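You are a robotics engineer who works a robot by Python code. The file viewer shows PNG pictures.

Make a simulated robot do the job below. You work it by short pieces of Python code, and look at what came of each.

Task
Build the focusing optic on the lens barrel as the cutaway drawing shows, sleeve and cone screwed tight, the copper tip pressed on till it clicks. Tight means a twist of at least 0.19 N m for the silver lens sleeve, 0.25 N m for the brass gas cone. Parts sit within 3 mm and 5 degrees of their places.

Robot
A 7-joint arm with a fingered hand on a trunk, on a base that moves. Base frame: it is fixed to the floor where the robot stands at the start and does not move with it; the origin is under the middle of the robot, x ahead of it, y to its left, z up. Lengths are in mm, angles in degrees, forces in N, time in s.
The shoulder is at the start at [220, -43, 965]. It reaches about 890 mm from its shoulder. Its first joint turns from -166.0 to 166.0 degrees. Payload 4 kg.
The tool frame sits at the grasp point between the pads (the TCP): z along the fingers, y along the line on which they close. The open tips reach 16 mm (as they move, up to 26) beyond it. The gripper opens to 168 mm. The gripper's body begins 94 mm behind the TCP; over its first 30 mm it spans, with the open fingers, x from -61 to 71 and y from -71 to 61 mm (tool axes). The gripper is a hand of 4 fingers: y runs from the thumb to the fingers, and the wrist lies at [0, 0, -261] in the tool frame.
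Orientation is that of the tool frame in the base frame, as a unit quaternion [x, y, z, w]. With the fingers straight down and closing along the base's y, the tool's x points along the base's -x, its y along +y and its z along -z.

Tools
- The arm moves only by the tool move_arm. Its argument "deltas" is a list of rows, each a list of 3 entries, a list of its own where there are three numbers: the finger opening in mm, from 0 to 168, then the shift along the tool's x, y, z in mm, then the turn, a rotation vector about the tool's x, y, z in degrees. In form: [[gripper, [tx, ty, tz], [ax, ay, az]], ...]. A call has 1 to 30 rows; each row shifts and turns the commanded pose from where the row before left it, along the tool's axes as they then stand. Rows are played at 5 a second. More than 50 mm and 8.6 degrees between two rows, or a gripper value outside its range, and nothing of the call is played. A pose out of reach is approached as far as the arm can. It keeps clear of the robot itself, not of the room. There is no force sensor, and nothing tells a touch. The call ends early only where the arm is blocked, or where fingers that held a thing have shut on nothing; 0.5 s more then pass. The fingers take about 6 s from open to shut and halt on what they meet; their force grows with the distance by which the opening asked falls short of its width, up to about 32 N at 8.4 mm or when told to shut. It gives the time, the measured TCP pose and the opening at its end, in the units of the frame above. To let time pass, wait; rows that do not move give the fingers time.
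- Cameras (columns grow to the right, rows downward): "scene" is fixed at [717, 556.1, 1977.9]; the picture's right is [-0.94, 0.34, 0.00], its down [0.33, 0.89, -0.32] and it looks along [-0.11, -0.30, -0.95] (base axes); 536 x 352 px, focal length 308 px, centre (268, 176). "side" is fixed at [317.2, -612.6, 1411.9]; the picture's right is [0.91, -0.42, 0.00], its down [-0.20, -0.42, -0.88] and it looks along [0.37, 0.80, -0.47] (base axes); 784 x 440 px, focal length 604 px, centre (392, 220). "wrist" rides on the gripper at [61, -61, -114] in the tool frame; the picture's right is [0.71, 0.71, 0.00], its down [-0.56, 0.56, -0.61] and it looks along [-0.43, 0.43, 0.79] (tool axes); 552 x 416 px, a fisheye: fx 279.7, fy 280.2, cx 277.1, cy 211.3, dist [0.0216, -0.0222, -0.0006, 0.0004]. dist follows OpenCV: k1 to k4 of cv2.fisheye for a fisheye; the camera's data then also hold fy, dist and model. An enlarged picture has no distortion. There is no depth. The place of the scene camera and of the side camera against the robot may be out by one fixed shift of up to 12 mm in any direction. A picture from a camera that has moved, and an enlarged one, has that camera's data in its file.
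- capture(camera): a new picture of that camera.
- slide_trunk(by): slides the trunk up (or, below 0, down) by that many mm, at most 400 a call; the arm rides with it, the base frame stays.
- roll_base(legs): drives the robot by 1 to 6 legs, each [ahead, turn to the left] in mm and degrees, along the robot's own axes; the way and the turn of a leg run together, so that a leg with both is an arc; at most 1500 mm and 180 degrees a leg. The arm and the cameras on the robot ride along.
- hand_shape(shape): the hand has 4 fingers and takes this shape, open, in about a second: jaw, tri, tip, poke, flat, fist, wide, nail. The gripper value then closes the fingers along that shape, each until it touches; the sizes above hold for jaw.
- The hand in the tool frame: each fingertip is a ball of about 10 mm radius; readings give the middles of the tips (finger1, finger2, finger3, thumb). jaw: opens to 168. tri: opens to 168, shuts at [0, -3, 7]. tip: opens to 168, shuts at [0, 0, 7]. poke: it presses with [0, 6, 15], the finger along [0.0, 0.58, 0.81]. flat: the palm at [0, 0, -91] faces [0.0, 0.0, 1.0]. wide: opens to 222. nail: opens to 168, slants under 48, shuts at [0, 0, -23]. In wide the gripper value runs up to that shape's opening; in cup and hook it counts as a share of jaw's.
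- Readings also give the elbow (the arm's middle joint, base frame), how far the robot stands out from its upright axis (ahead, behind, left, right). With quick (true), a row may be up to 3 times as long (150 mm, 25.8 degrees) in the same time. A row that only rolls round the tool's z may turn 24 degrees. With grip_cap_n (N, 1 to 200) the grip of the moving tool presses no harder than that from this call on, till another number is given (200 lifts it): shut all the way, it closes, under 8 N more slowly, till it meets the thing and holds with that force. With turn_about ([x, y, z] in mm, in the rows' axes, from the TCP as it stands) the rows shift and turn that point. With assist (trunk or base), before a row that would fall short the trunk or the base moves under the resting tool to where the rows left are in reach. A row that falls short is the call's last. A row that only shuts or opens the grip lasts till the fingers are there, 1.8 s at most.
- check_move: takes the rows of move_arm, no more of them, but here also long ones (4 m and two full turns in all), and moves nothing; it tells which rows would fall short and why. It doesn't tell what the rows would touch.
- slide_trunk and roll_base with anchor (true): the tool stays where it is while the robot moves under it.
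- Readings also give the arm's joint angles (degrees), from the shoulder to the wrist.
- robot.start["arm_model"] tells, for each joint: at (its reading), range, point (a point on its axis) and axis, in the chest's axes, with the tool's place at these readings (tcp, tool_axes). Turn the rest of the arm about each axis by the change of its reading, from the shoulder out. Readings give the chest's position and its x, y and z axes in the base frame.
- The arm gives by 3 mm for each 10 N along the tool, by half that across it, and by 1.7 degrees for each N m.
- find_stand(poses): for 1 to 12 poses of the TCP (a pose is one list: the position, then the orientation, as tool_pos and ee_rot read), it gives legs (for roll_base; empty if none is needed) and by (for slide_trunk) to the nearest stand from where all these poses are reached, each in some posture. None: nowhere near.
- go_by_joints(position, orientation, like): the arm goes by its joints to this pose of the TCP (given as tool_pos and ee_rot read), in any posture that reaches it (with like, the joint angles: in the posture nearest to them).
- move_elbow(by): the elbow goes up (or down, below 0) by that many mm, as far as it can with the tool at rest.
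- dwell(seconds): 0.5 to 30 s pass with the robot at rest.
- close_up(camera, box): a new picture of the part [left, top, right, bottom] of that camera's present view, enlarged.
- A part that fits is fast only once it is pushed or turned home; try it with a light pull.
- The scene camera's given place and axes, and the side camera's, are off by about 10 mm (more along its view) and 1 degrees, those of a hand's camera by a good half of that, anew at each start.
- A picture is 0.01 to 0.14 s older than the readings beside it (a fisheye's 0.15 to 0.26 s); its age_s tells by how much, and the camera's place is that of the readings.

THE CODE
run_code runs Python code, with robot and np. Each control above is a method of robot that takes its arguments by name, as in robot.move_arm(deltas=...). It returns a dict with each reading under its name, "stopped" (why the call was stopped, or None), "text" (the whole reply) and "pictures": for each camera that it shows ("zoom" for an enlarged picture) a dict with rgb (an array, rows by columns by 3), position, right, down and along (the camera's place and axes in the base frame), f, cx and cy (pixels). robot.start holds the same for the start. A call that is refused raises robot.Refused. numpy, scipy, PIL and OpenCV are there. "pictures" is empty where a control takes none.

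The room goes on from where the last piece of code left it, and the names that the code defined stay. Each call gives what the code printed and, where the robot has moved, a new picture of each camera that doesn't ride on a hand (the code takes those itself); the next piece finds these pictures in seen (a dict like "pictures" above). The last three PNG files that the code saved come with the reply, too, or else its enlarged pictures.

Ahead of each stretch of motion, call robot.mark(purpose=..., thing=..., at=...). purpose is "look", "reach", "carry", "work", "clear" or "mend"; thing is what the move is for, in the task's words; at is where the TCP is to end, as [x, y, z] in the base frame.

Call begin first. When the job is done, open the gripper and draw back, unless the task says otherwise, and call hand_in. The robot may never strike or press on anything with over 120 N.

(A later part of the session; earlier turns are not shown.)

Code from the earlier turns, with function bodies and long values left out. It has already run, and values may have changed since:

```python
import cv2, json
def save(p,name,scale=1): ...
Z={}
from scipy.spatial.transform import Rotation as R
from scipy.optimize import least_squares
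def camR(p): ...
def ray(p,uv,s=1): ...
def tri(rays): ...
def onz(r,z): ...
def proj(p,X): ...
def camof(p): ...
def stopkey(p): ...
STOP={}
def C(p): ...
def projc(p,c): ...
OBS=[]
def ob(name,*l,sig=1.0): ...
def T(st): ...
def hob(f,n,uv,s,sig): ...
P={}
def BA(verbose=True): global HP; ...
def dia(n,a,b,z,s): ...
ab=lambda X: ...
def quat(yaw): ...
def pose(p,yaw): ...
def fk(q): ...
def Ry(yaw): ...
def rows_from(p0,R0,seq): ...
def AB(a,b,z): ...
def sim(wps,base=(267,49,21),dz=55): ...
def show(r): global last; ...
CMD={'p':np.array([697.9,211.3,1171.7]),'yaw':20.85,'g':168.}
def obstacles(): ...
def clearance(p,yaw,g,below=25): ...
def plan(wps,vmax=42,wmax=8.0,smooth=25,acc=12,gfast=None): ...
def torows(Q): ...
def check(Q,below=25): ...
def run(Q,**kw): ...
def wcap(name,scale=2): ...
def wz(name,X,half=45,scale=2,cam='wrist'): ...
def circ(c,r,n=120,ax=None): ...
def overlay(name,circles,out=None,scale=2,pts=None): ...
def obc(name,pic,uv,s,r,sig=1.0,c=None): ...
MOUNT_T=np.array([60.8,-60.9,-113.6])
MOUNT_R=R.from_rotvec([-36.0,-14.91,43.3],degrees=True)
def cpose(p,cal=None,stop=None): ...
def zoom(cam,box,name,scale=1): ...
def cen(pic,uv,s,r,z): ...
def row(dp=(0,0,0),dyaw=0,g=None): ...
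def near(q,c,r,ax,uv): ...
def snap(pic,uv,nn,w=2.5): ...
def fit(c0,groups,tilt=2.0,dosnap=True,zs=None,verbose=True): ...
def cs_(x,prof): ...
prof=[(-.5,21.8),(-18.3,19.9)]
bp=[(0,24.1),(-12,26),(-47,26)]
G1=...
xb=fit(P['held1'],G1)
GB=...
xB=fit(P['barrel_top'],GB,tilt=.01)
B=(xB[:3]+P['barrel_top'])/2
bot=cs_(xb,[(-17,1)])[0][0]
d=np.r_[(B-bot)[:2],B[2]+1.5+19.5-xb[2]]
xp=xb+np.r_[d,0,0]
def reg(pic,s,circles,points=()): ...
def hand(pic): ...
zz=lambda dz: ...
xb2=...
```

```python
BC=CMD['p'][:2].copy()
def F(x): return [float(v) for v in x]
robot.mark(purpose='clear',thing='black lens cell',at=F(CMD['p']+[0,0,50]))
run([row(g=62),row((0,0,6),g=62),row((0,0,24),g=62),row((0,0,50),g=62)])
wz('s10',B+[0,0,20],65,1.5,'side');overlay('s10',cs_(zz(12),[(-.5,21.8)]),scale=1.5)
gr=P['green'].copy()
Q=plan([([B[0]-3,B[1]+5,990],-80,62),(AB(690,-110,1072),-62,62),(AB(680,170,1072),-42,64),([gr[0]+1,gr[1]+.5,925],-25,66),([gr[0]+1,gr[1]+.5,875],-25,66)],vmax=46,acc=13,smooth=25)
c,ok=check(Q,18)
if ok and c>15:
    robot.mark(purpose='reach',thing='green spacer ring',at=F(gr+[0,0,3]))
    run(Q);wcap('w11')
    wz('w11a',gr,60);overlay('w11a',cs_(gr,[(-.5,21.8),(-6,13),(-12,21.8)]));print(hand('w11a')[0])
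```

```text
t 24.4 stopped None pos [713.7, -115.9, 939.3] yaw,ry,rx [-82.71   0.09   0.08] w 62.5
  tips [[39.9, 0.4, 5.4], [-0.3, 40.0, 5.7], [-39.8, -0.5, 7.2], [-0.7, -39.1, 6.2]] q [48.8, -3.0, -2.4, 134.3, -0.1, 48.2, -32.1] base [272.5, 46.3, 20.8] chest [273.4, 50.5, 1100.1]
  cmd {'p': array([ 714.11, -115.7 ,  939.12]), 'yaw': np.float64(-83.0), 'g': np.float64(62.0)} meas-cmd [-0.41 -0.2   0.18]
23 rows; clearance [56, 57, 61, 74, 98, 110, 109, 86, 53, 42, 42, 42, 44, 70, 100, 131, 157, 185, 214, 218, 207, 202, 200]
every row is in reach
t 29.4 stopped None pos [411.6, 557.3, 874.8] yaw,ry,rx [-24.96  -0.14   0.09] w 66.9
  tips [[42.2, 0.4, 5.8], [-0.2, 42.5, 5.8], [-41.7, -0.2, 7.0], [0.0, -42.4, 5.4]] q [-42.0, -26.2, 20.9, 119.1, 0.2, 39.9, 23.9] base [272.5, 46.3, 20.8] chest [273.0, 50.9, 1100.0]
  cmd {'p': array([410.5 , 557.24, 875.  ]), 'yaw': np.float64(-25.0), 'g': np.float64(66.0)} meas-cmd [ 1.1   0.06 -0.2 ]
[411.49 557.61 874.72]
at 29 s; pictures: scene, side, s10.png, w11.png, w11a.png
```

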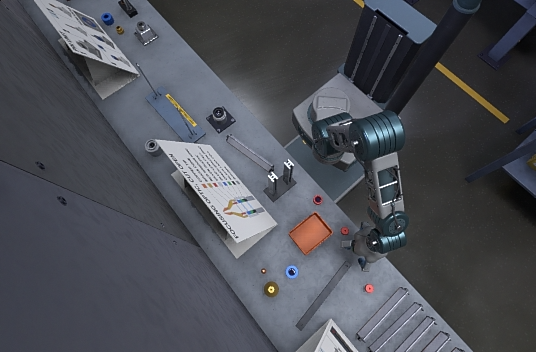

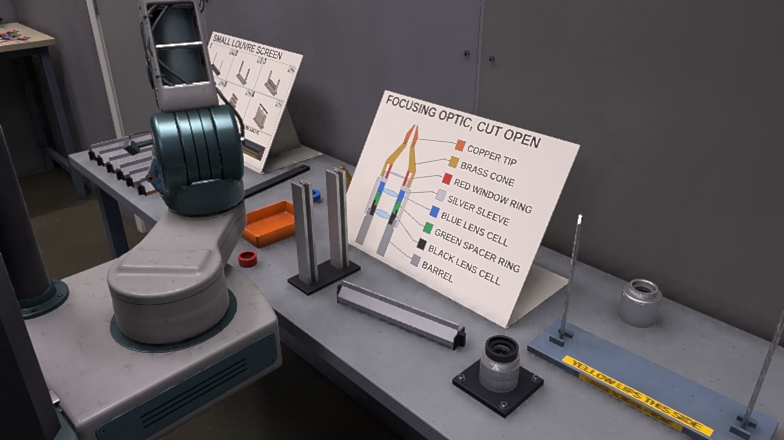

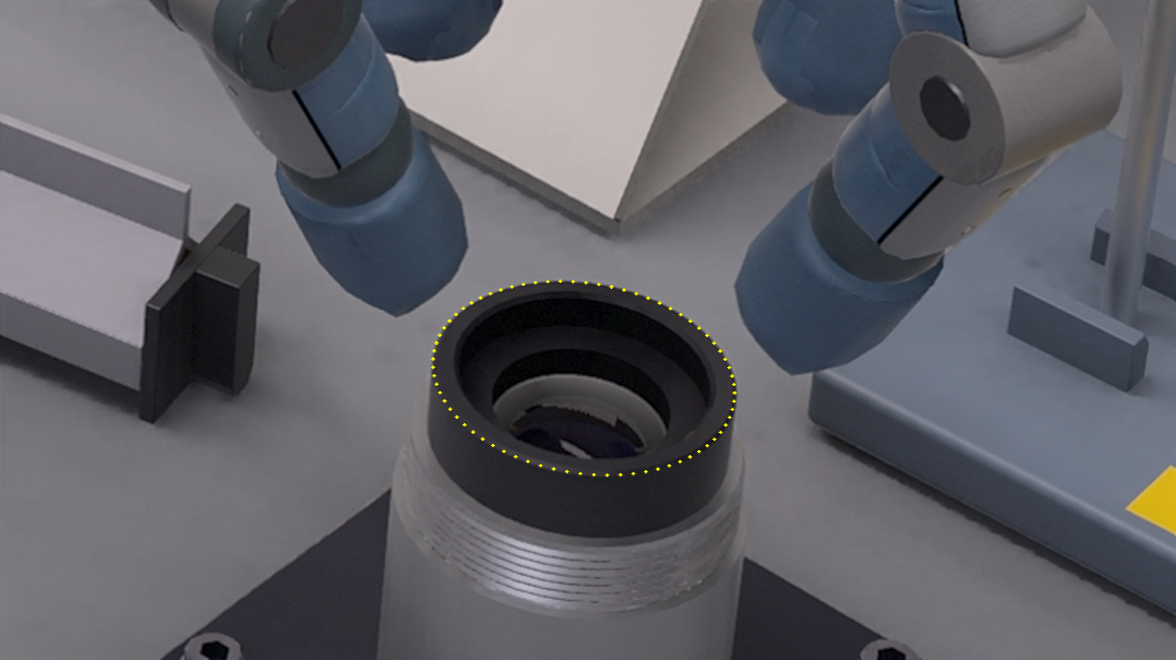

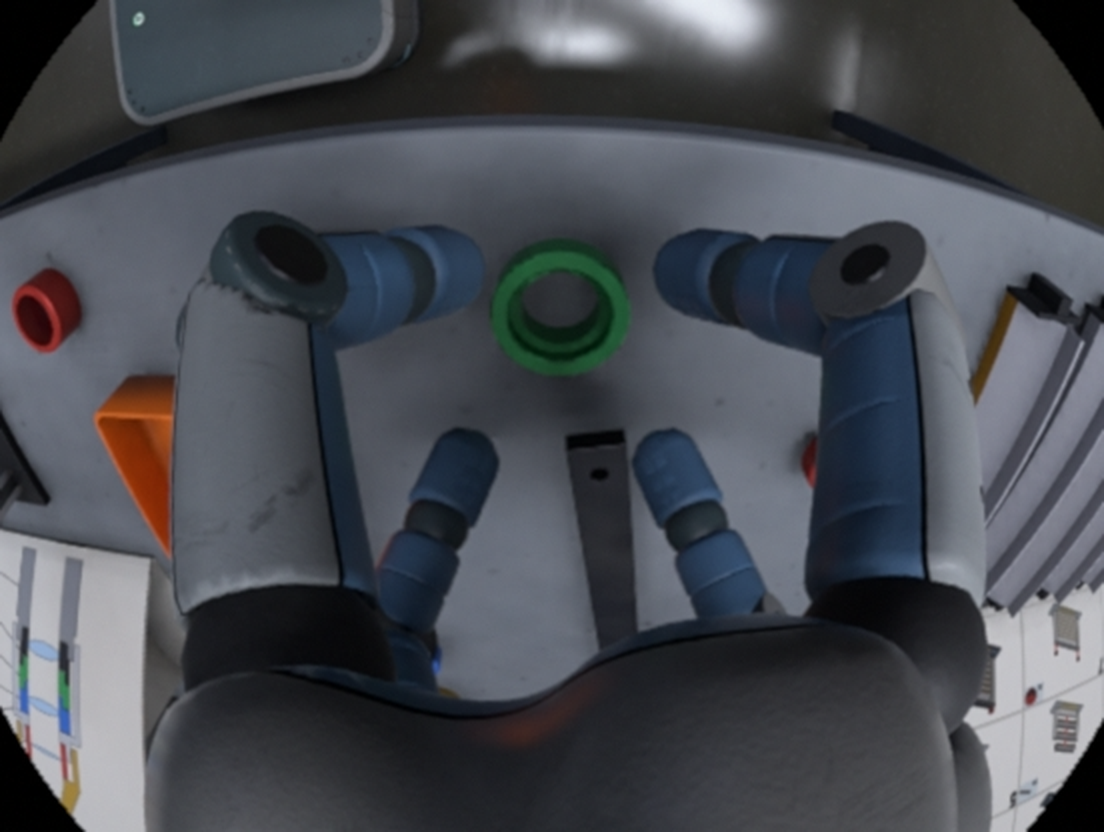

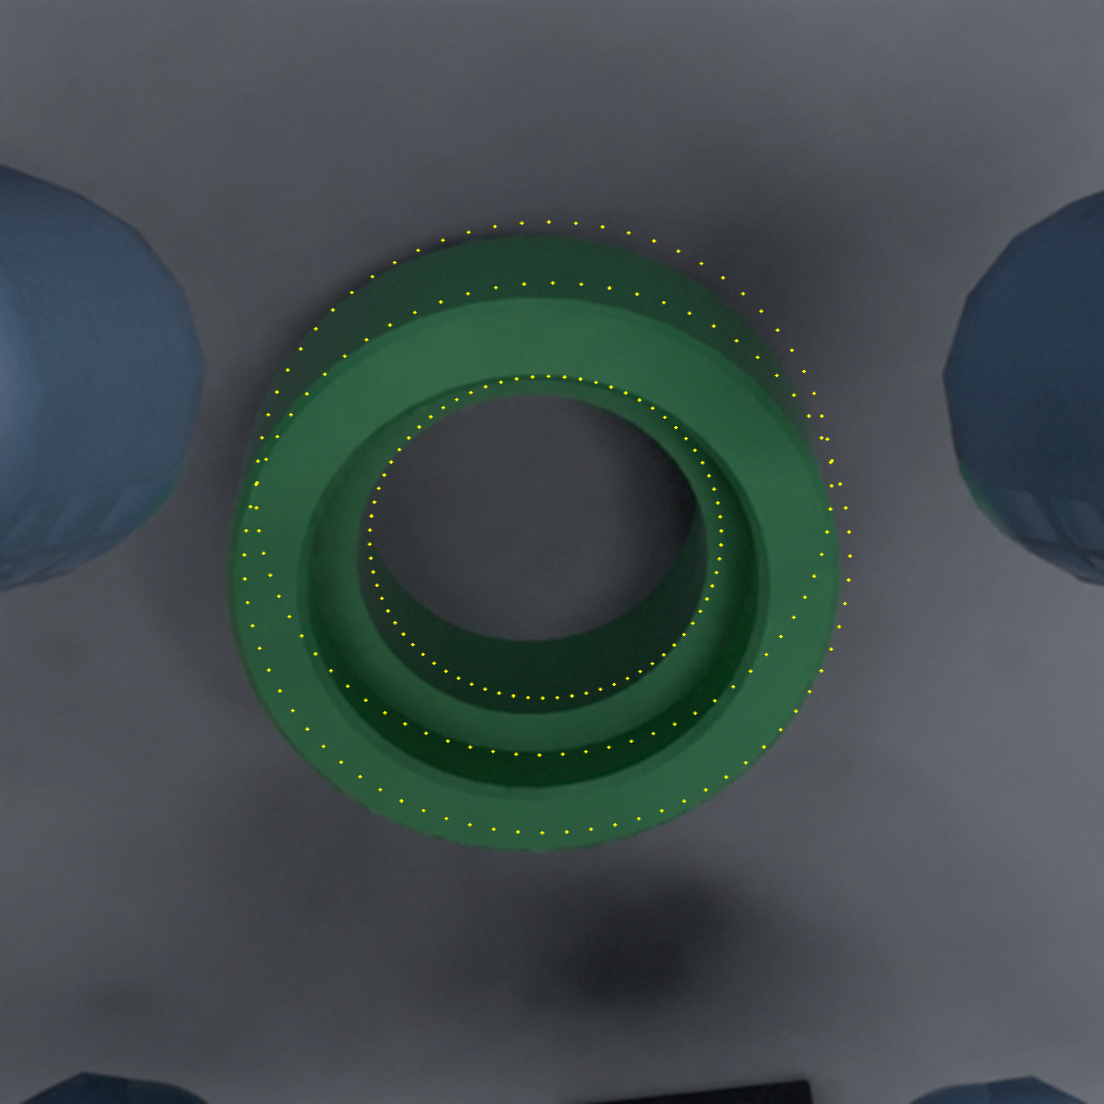

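```python
gr=cen('w11a',(534,574),2,21.8,835.4);gr[2]=835.9;h,_=hand('w11a');print(gr,h)
def blob(pic,fn):
    im=np.asarray(Z[pic]['rgb']).astype(float);m=fn(im[...,0],im[...,1],im[...,2]).astype(np.uint8)
    m=cv2.morphologyEx(m,cv2.MORPH_OPEN,np.ones((3,3),np.uint8))
    n,lab,stt,_=cv2.connectedComponentsWithStats(m);i=1+np.argmax(stt[1:,4]);return lab==i,stt[i]
isgreen=lambda r,g,b:(g>1.25*r)&(g>1.15*b)&(g>15)
tg=CMD['p']+(np.r_[gr[:2],838.4]-h);print(tg)
run(plan([(tg,-25,58)],vmax=14,acc=7))
wz('w12a',gr,75);m,stt=blob('w12a',isgreen);e=proj(C('w12a'),circ(gr,21.8));off=np.array([stt[0]+stt[2]/2-(e[:,0].max()+e[:,0].min())/2,stt[1]+stt[3]-e[:,1].max()]);print(off,hand('w12a')[0])
overlay('w12a',cs_(gr,[(-.5,21.8)]))
if np.abs(off).max()<15:
    run([row(g=32)])
    wz('w13a',gr,75);overlay('w13a',cs_(gr,[(-.5,21.8),(-6,13),(-12,21.8)]))
```

```text
[410.83 556.23 835.9 ] [411.49 557.61 874.72]
[409.84 555.86 838.68]
t 30.8 stopped None pos [410.0, 555.3, 839.4] yaw,ry,rx [-24.96  -0.14   0.09] w 57.3
  tips [[38.6, -0.3, 7.2], [0.0, 37.8, 7.7], [-38.1, -0.4, 6.8], [0.1, -39.1, 6.9]] q [-42.1, -26.3, 26.5, 120.2, 0.2, 33.3, 24.1] base [272.5, 46.3, 20.8] chest [273.1, 50.9, 1100.0]
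  cmd {'p': array([409.84, 555.86, 838.68]), 'yaw': np.float64(-25.0), 'g': np.float64(58.0)} meas-cmd [ 0.16 -0.56  0.72]
[-6.61  1.95] [409.95 554.81 839.5 ]
t 31.7 stopped None pos [410.1, 555.3, 839.5] yaw,ry,rx [-24.96  -0.14   0.09] w 42.5
  tips [[28.1, -0.3, 6.2], [0.2, 29.3, 5.7], [-27.7, 0.7, 5.6], [-0.1, -27.5, 4.0]] q [-42.1, -26.3, 26.4, 120.2, 0.2, 33.3, 24.1] base [272.5, 46.3, 20.8] chest [273.1, 50.9, 1099.9]
  cmd {'p': array([409.84, 555.86, 838.68]), 'yaw': np.float64(-25.0), 'g': np.float64(32.0)} meas-cmd [ 0.26 -0.56  0.82]
at 32 s; pictures: scene, side, w12a.png, w13a.png
```

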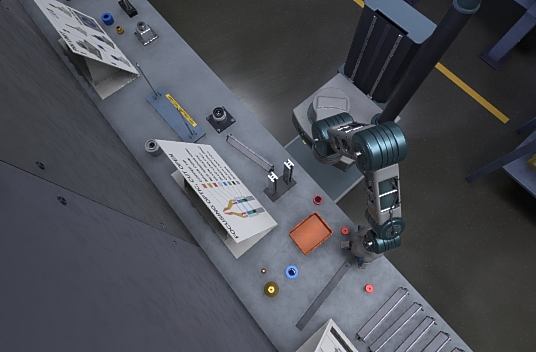

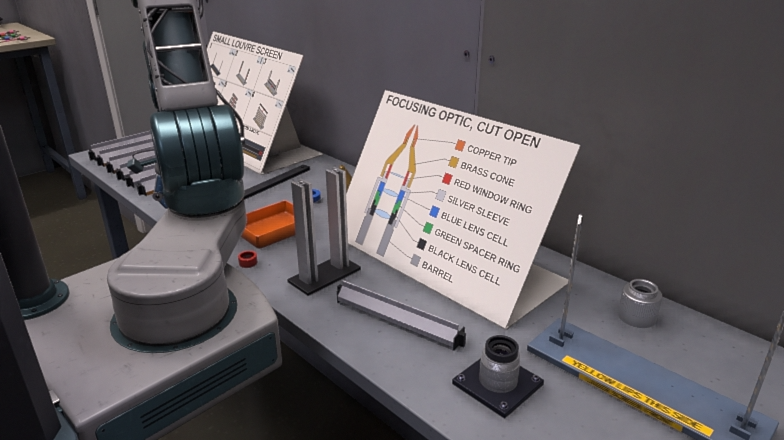

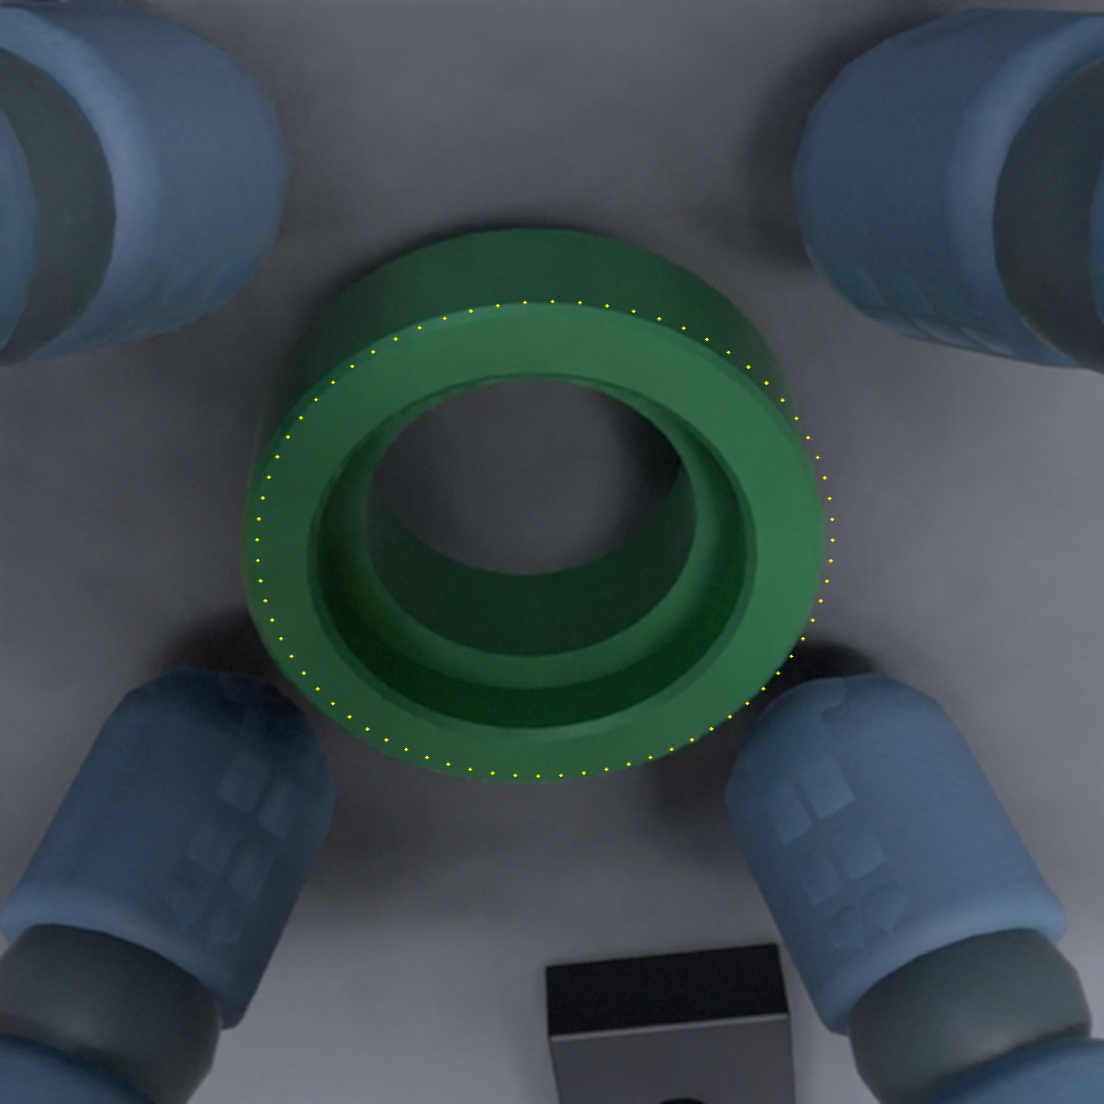

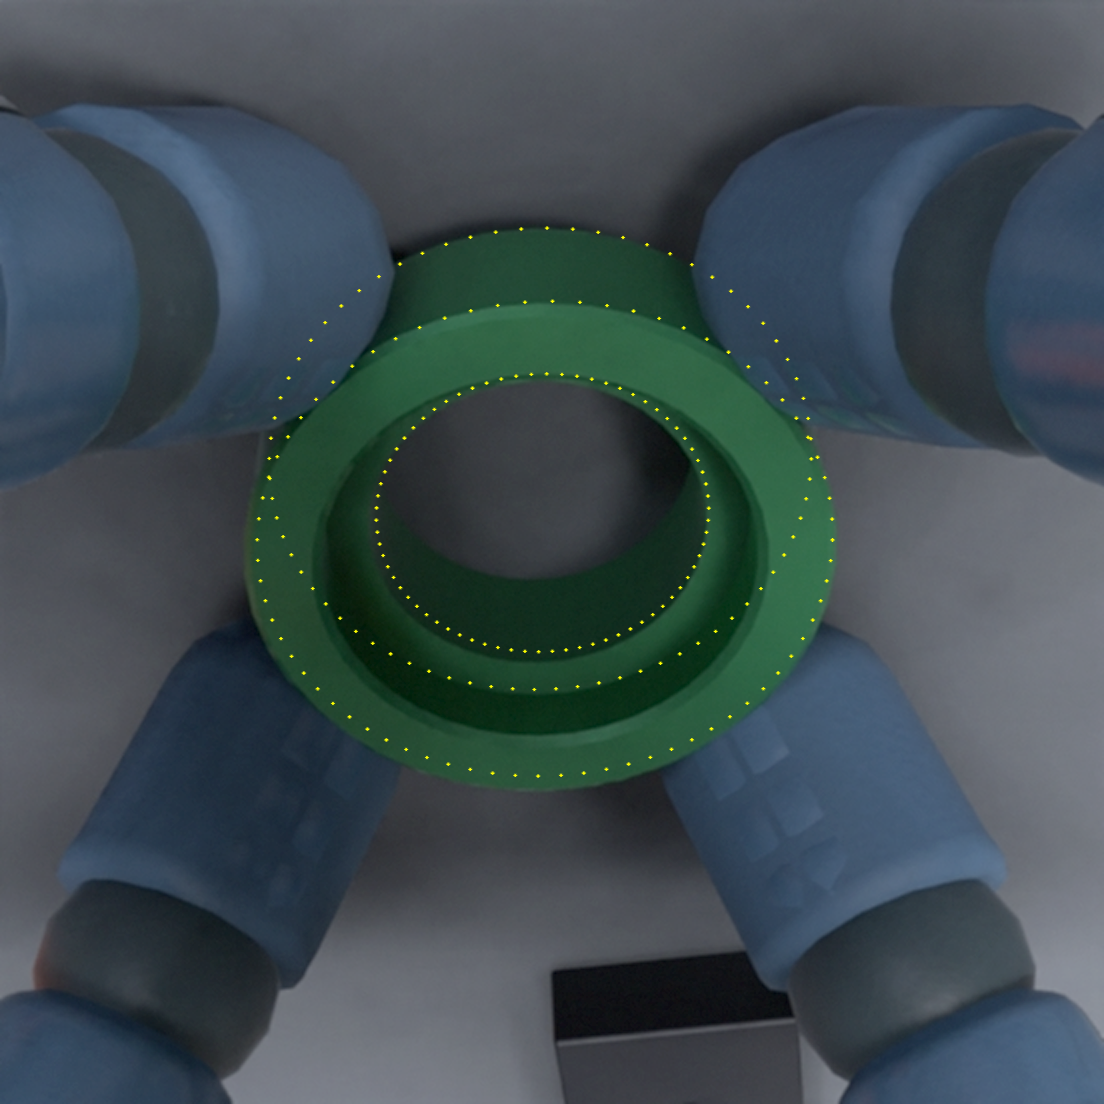

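```python
def soft(Q,k=(0.55,0.87)):
    a,b=Q[-2],Q[-1];return np.vstack([Q[:-1]]+[a+(b-a)*t for t in k]+[b])
Q=soft(plan([(CMD['p']+[0,0,70],-25,32),(AB(680,170,1072),-42,32),(AB(690,-110,1072),-62,32),([713.5,-115.8,990],-83,32),([713.5,-115.8,914],-83,32)],vmax=46,acc=11,smooth=25),(0.7,))
c,ok=check(Q)
if ok and c>15:
    robot.mark(purpose='carry',thing='green spacer ring',at=F(zz(26)))
    run(Q)
    wz('w14a',zz(14),78);wz('s14',zz(20),65,1.5,'side');h=hand('w14a')[0];print(h)
    gp=[(-.5,21.8),(-12,21.8),(-16.3,17.7)]
    overlay('s14',cs_(h-[0,0,2],gp[:1]),scale=1.5);overlay('w14a',cs_(B,bp[1:2]))
```

```text
26 rows; clearance [202, 209, 221, 230, 209, 179, 155, 133, 111, 77, 43, 35, 35, 35, 61, 100, 118, 119, 100, 75, 62, 56, 56, 56, 56, 56]
every row is in reach
t 37.3 stopped None pos [712.3, -115.5, 913.8] yaw,ry,rx [-83.03   0.    -0.  ] w 42.4
  tips [[28.1, -0.3, 6.2], [0.3, 27.7, 6.5], [-27.7, 0.7, 5.6], [-0.1, -27.5, 4.0]] q [48.4, -2.6, 0.6, 136.8, 0.0, 42.5, -32.1] base [272.5, 46.3, 20.8] chest [273.3, 50.6, 1099.9]
  cmd {'p': array([ 713.5, -115.8,  914. ]), 'yaw': np.float64(-83.0), 'g': np.float64(32.0)} meas-cmd [-1.2  0.3 -0.2]
[ 712.6  -115.66  913.95]
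at 37 s; pictures: scene, side, s14.png, w14a.png
```

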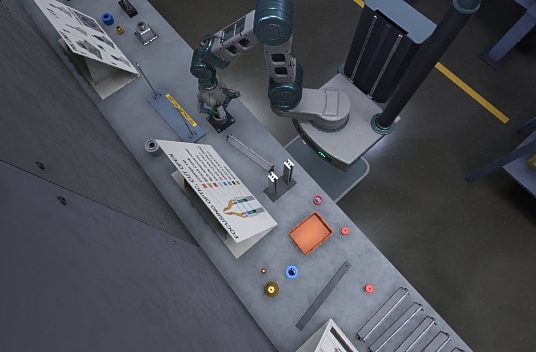

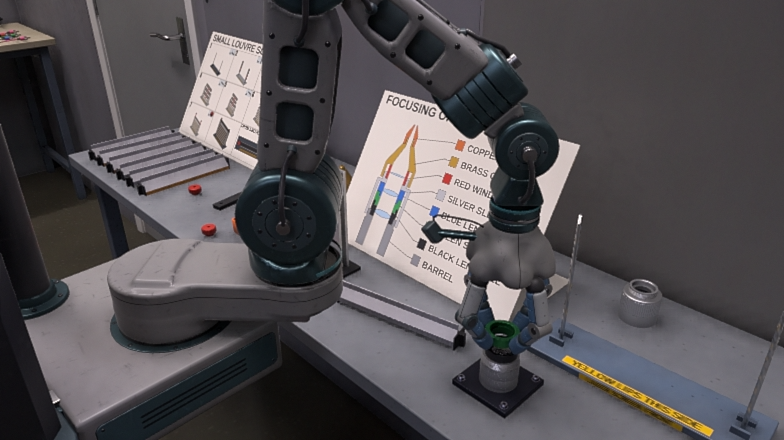

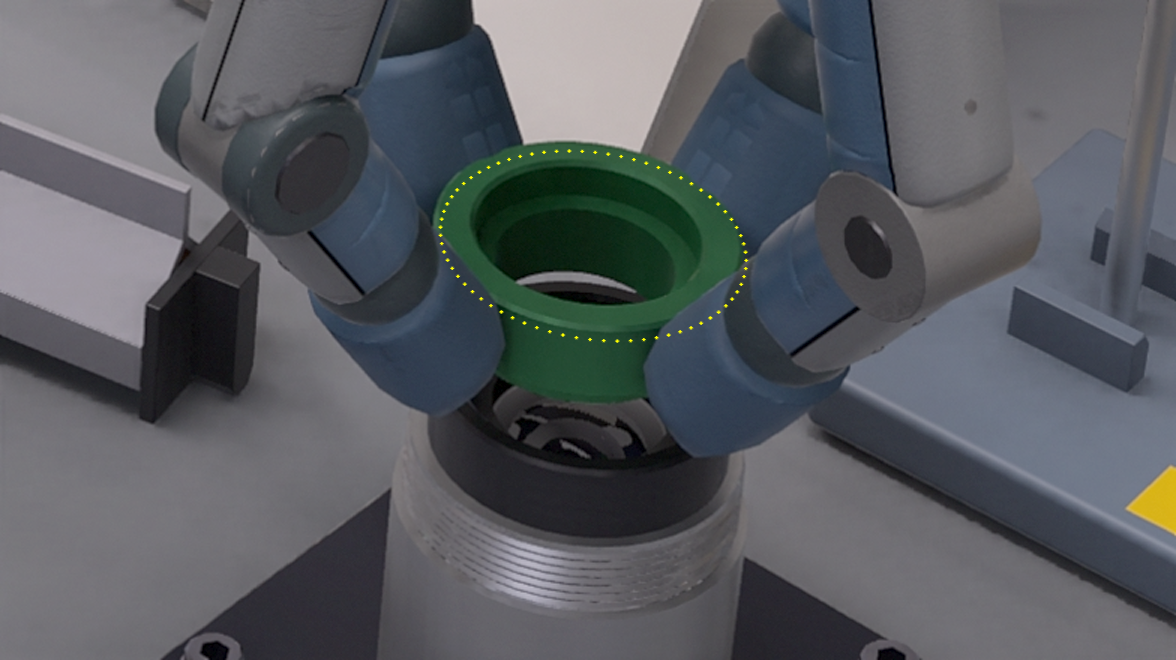

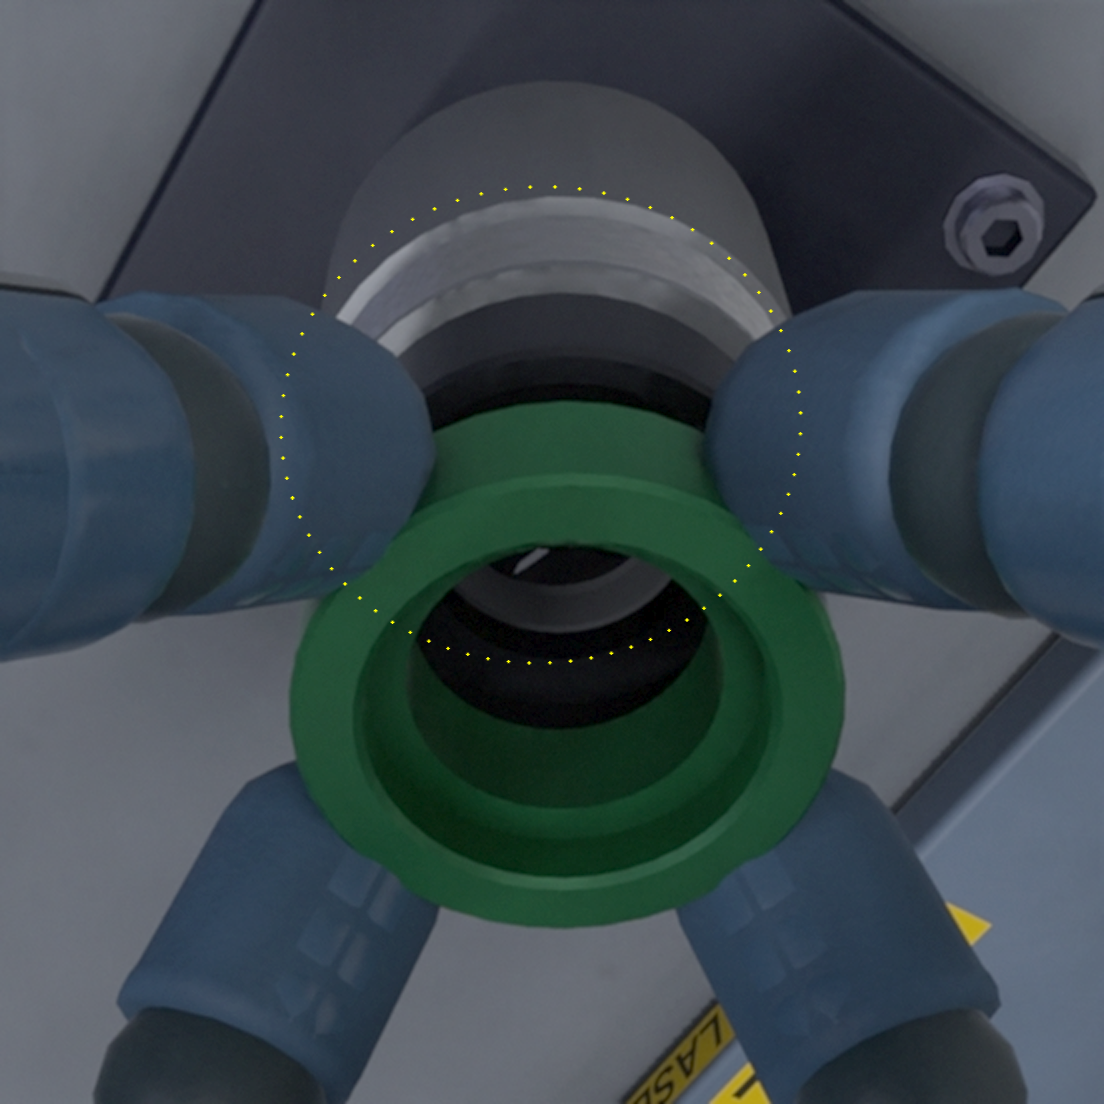

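```python
reg('w14a',2,[(zz(-12),26,[(560,196),(460,215),(660,213),(380,268),(740,267)]),(zz(-47),26,[(556,81),(450,107),(660,106),(352,205),(764,210)])],[(P['boltD'],(1002,237)),(P['yel_c4'],(992,926))])
h=hand('w14a')[0];print(h)
xg=fit(h-[0,0,1],[('s14',1.5,-.5,21.8,[(575,142),(530,145),(630,149),(742,245),(436,215)]),('s14',1.5,-12,21.8,[(600,402),(550,398),(515,386),(635,400)]),
 ('w14a',2,-.5,21.8,[(290,700),(846,690),(565,927),(470,913),(660,912),(300,640),(835,750)]),('w14a',2,-12,21.8,[(568,401),(480,416),(660,416)])],tilt=1)
print(B)
overlay('s14',cs_(xg,gp[:2]),scale=1.5);overlay('w14a',cs_(xg,gp[:2])+cs_(B,[(0,21.8),(-12,26)]))
```

```text
reg [-1.61 -0.3  -1.89 -0.02 -0.05 -0.03] [ 0.2  0.1  0.3  0.4  0.6 -0.2 -0.1 -0.7  0.5 -2.5  0.8  0.3  0.5  0.1 -2.7 -0.5 -3.2 -0.2 -0.4 -0.3]
[ 710.46 -116.2   915.29]
fit [ 711.12 -115.92  913.63    0.75   -3.11] sd [0.09 0.08 0.1  0.39 0.5 ] res [ 0.  -0.7  1.   0.3 -0.8 -0.5 -0.3 -0.3 -0.3 -2.  -2.1 -0.5 -1.7  0.6  0.4 -1.6  0.3  0.1 -0.1  0.5 -1.9 -0. ]
[ 712.9  -116.32  876.08]
at 37 s; pictures: s14.png, w14a.png
```

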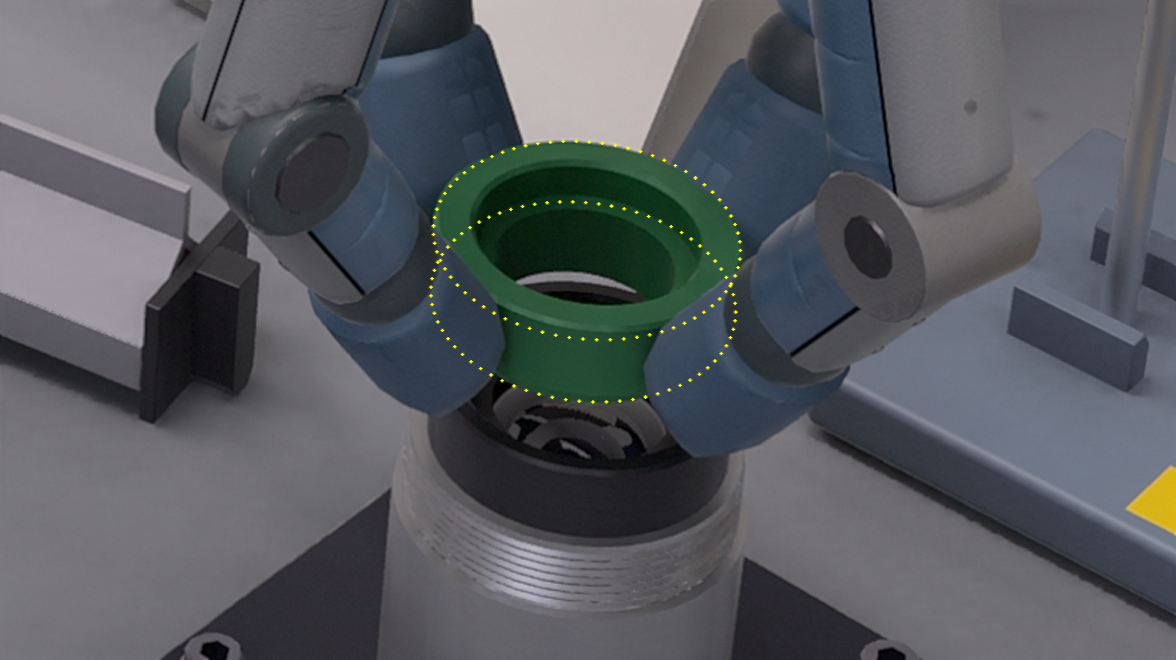

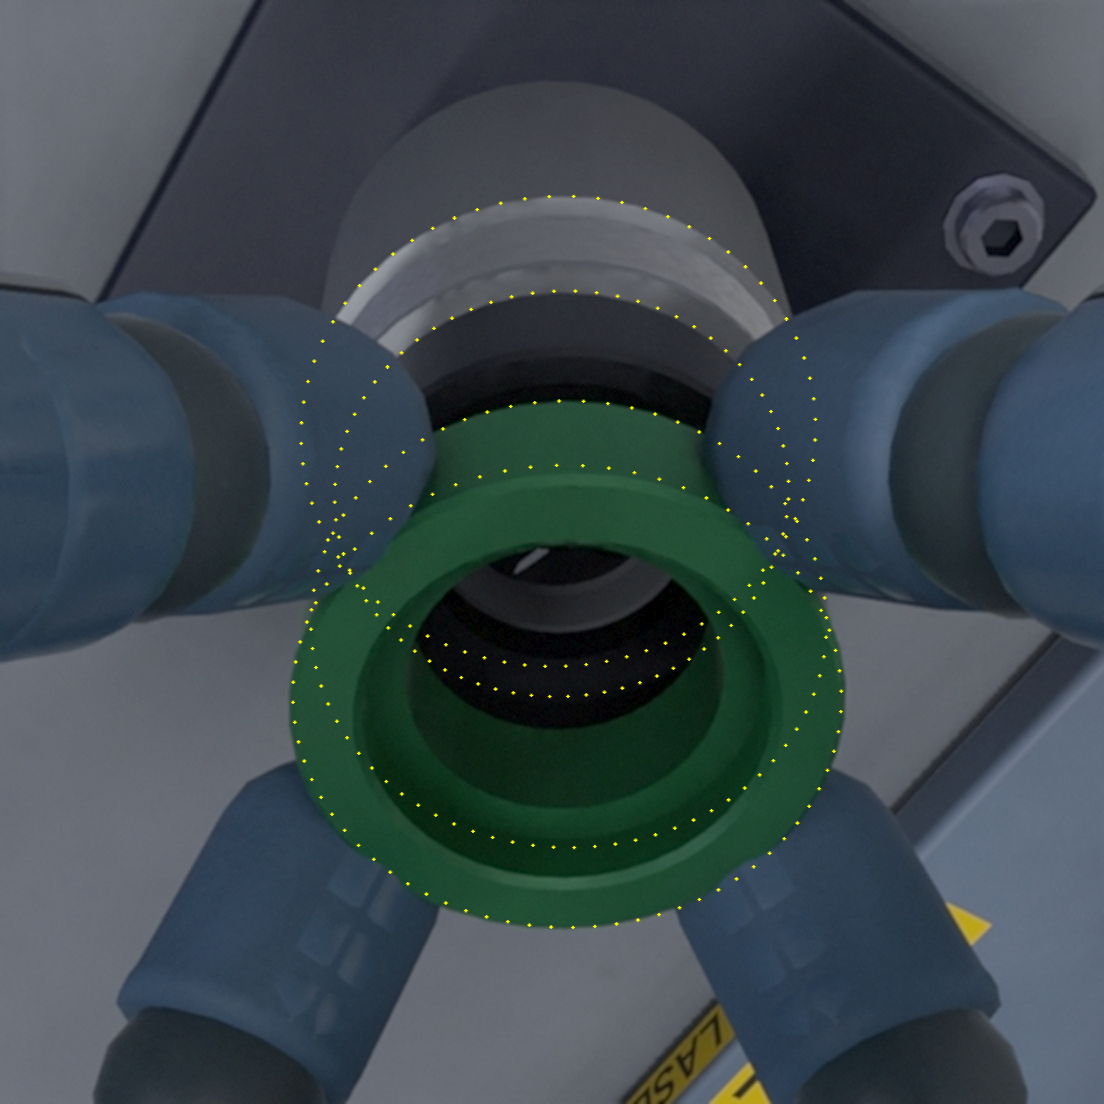

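```python
import time
wz('w15a',zz(14),78);wz('s15',zz(20),65,1.5,'side')
print(Z['w15a']['position'],Z['w14a']['position'],[(Z[k]['f'],Z[k]['cx'],Z[k]['cy']) for k in ('w14a','w15a','s14','s15')])
overlay('s15',cs_(xg,gp[:2]),scale=1.5);overlay('w15a',cs_(xg,gp[:2])+cs_(B,[(0,21.8),(-12,26),(-47,26)])+[(P['boltD'],2.3)])
```

```text
[ 644.7  -62.9 1027.5] [ 644.7  -62.9 1027.5] [(910.8, 257.1, 413.1), (910.1, 246.3, 410.3), (3645.3, -274.4, -506.4), (3645.3, -274.4, -506.4)]
at 37 s; pictures: s15.png, w15a.png
```

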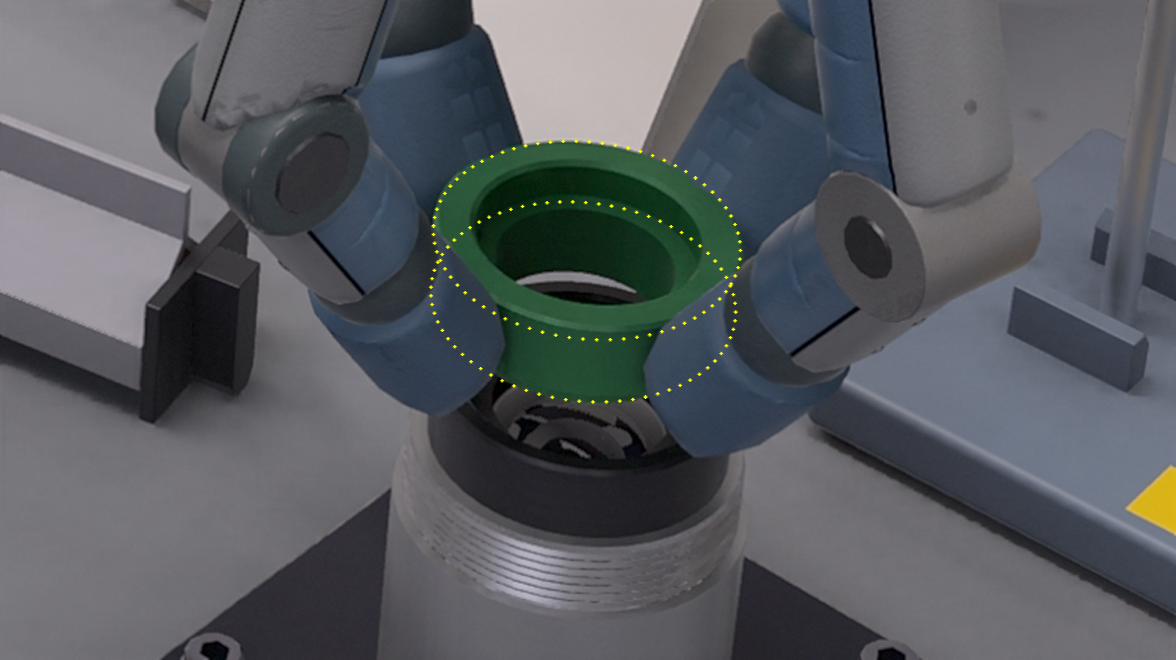

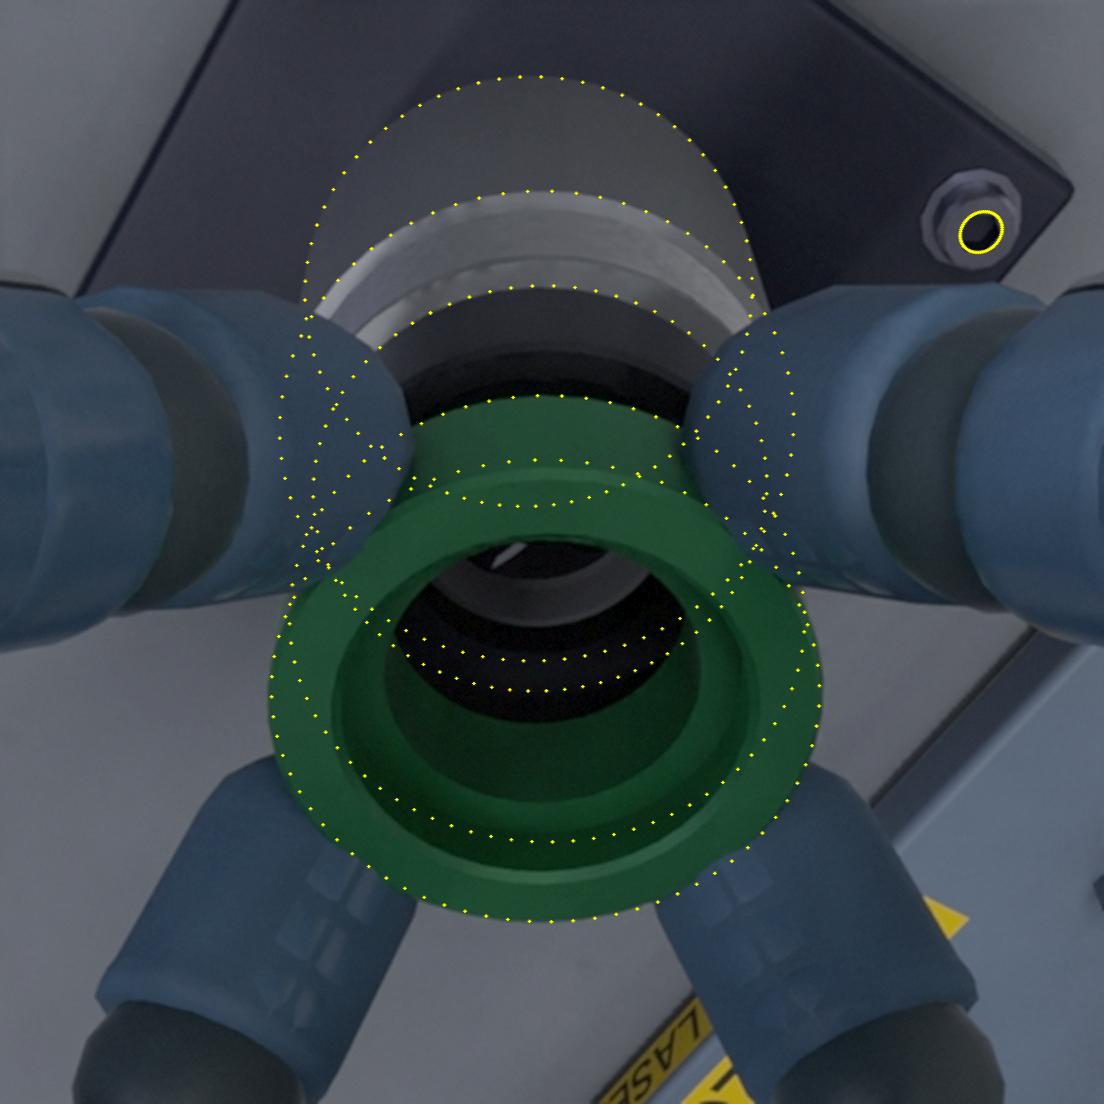

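```python
G=[('s15',1.5,-.8,21.9,[(742,245),(436,215)]),('s15',1.5,-12,21.9,[(600,402),(550,398),(515,386),(635,400)]),
 ('s15',1.5,-6,13,[(575,209),(530,216),(630,219),(675,275),(495,252)]),('s15',1.5,-17.5,13,[(570,271),(535,275),(610,276)]),
 ('w15a',2,-.8,21.9,[(268,695),(824,685)]),('w15a',2,-12,21.9,[(546,395),(458,411),(638,411)]),('w15a',2,-6,13,[(545,802),(386,680),(701,672),(440,768),(650,765)]),('w15a',2,-17.5,13,[(541,722),(450,694),(630,693)])]
for t in (.01,2): xg=fit(xg[:3],G,tilt=t);print(cs_(xg,[(-16,1)])[0][0]-B)
```

```text
fit [ 711.16 -115.91  914.06    0.     -0.  ] sd [0.06 0.05 0.08 0.01 0.01] res [ 0.3  0.1 -3.4 -3.7 -3.9 -2.6 -0.7 -0.4 -0.7  0.   2.3 -0.3 -0.3 -0.4 -0.7 -1.8 -0.4 -0.2 -0.4 -0.8 -0.  -0.1 -0.7 -0.9  0.1  0.2  0.2  0.1 -0.1  0. ]
[-1.73  0.41 21.97]
fit [ 711.07 -116.12  913.77    0.92   -1.34] sd [0.07 0.06 0.08 0.27 0.41] res [ 0.4 -0.4 -0.8 -0.8 -1.2 -0.  -0.8 -1.1 -0.5  0.4  1.6  0.5 -0.1  0.7 -0.  -2.9 -0.   0.5 -0.4 -0.9 -0.  -0.5 -1.4 -0.7  0.5 -0.9  1.8  0.3 -0.4 -0. ]
[-1.46  0.46 21.7 ]
at 37 s; pictures: none, as the robot has not moved
```

```python
dx,dy=1.2,-.6
run([row((dx,dy,-2.5)),row((dx,dy,-5.5)),row((dx,dy,-8.5)),row((dx,dy,-11.5)),row((dx,dy,-13.5)),row((dx,dy,-14.3))])
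wz('w16a',zz(14),78);wz('s16',zz(20),65,1.5,'side');print(hand('w16a')[0])
overlay('s16',cs_(zz(24),[(-.5,21.8)]),scale=1.5);overlay('w16a',cs_(zz(24),[(-.5,21.8)])+cs_(B,bp[1:2]))
```

```text
t 38.7 stopped None pos [713.9, -115.5, 899.4] yaw,ry,rx [-83.03  -0.16   0.01] w 42.3
  tips [[28.1, -0.3, 6.2], [0.3, 27.7, 6.5], [-27.7, 0.7, 5.6], [-0.1, -27.5, 4.0]] q [48.3, -2.5, 3.4, 137.2, 0.0, 39.2, -32.0] base [272.5, 46.3, 20.8] chest [272.9, 50.7, 1100.0]
  cmd {'p': array([ 714.7, -116.4,  899.7]), 'yaw': np.float64(-83.0), 'g': np.float64(32.0)} meas-cmd [-0.8  0.9 -0.3]
[ 714.24 -116.42  899.46]
at 39 s; pictures: scene, side, s16.png, w16a.png
```

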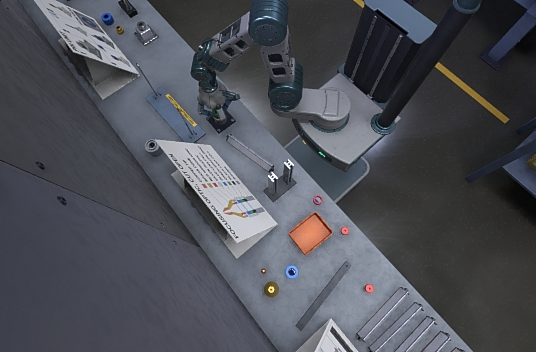

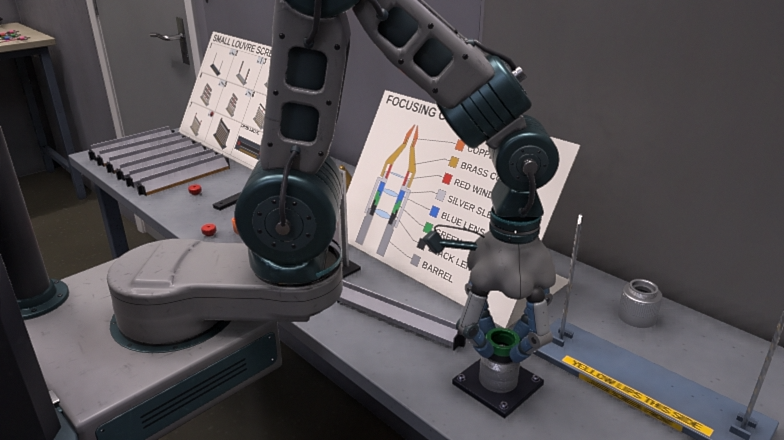

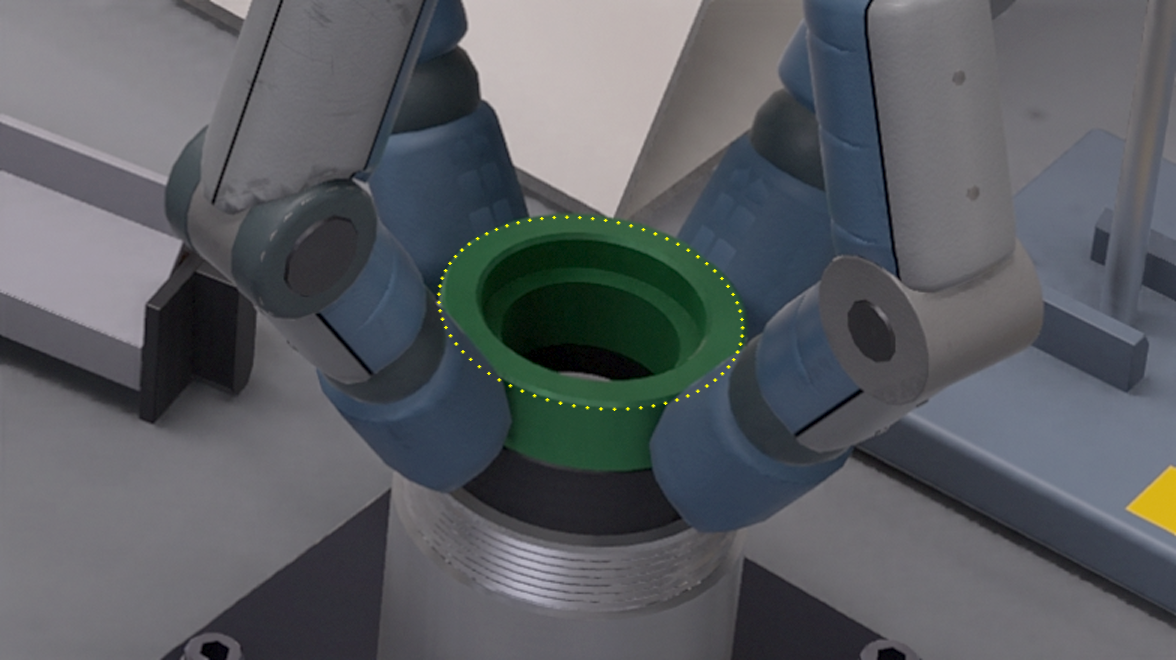

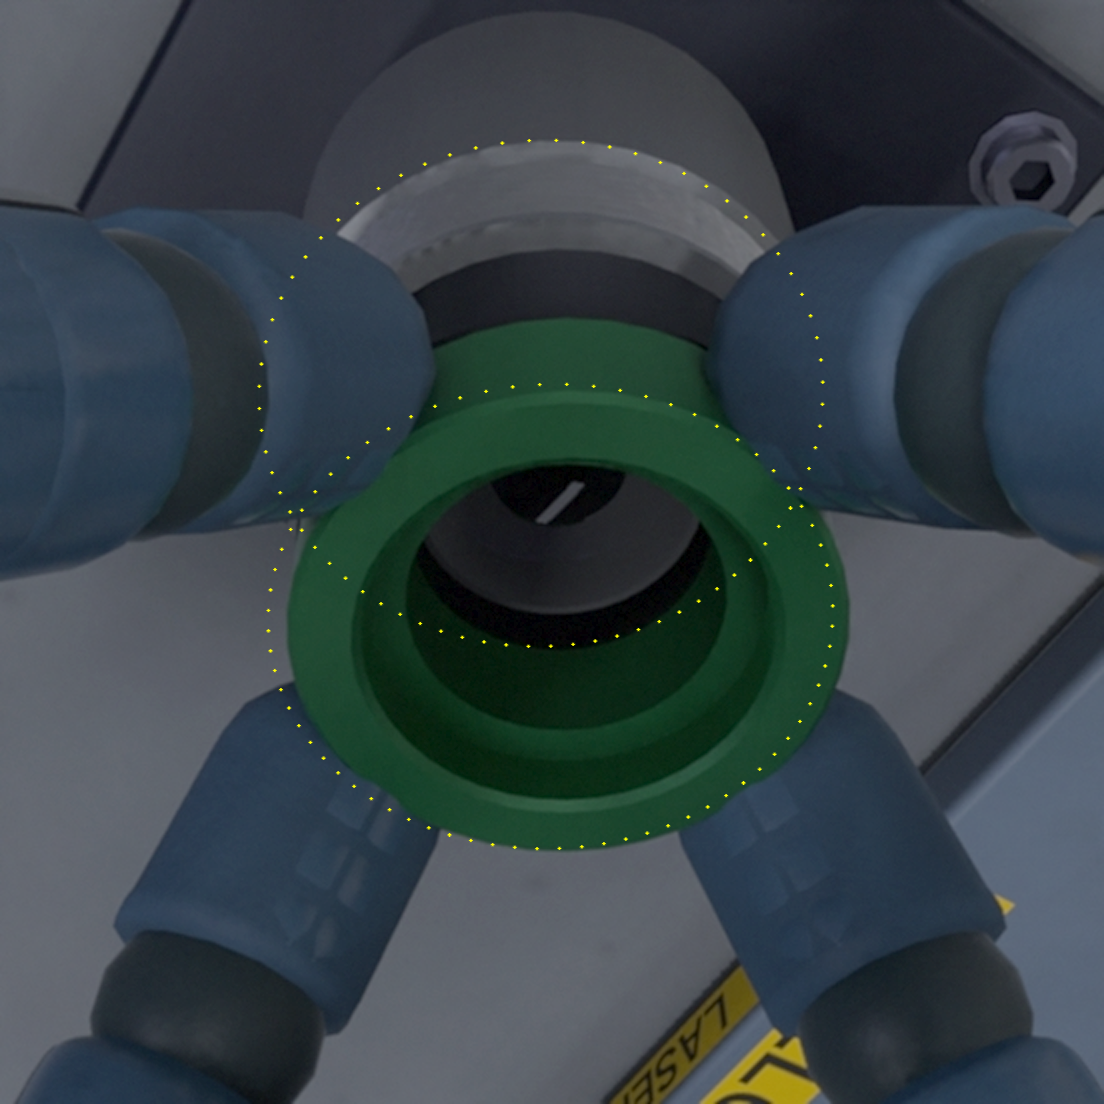

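```python
print('tray corner',onz(ray(C('p1_scene'),(788,57),2),844))
robot.mark(purpose='clear',thing='green spacer ring',at=F(CMD['p']+[0,0,50]))
run([row(g=62),row((0,0,6),g=62),row((0,0,24),g=62),row((0,0,50),g=62)])
wz('s17',zz(20),65,1.5,'side');overlay('s17',cs_(zz(24),[(-.5,21.8)]),scale=1.5)
bl=P['blue'].copy()
Q=soft(plan([([B[0]-3,B[1]+5,995],-80,62),(AB(690,-110,1072),-60,62),(AB(700,170,1072),-33,62),([bl[0]+.5,bl[1]+.5,945],-15,62),([bl[0]+.5,bl[1]+.5,875],-15,62)],vmax=46,acc=13,smooth=25),(.7,))
c,ok=check(Q,18)
if ok and c>15:
    robot.mark(purpose='reach',thing='blue lens cell',at=F(bl+[0,0,3]))
    run(Q);wcap('w18')
    wz('w18a',bl,60);overlay('w18a',cs_(bl,[(-.5,21.8),(0,13),(-12,21.8)]));print(hand('w18a')[0])
```

```text
tray corner [593.22 513.24 844.  ]
t 40.6 stopped None pos [713.2, -117.2, 948.4] yaw,ry,rx [-83.03  -0.16   0.01] w 61.1
  tips [[40.6, 0.2, 5.2], [0.1, 39.8, 7.8], [-40.0, 0.4, 7.2], [0.4, -40.2, 7.2]] q [48.4, -2.3, -4.1, 133.5, 0.0, 50.4, -32.3] base [272.5, 46.3, 20.8] chest [273.3, 50.6, 1099.9]
  cmd {'p': array([ 714.7, -116.4,  949.7]), 'yaw': np.float64(-83.0), 'g': np.float64(62.0)} meas-cmd [-1.5 -0.8 -1.3]
23 rows; clearance [56, 58, 62, 76, 101, 111, 109, 85, 53, 42, 42, 42, 44, 69, 81, 67, 67, 74, 84, 85, 85, 85, 85]
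every row is in reach
t 45.5 stopped None pos [660.7, 548.6, 873.1] yaw,ry,rx [-15.29  -0.23  -0.03] w 61.1
  tips [[40.6, 0.2, 5.2], [0.1, 39.8, 7.8], [-40.0, 0.4, 7.2], [0.4, -40.2, 7.2]] q [-19.7, -20.6, 35.4, 95.0, 0.2, 49.4, -13.9] base [272.5, 46.3, 20.8] chest [273.2, 50.9, 1100.4]
  cmd {'p': array([661.53, 549.89, 875.  ]), 'yaw': np.float64(-15.0), 'g': np.float64(62.0)} meas-cmd [-0.83 -1.29 -1.9 ]
[660.82 548.45 873.36]
at 46 s; pictures: scene, side, s17.png, w18.png, w18a.png
```

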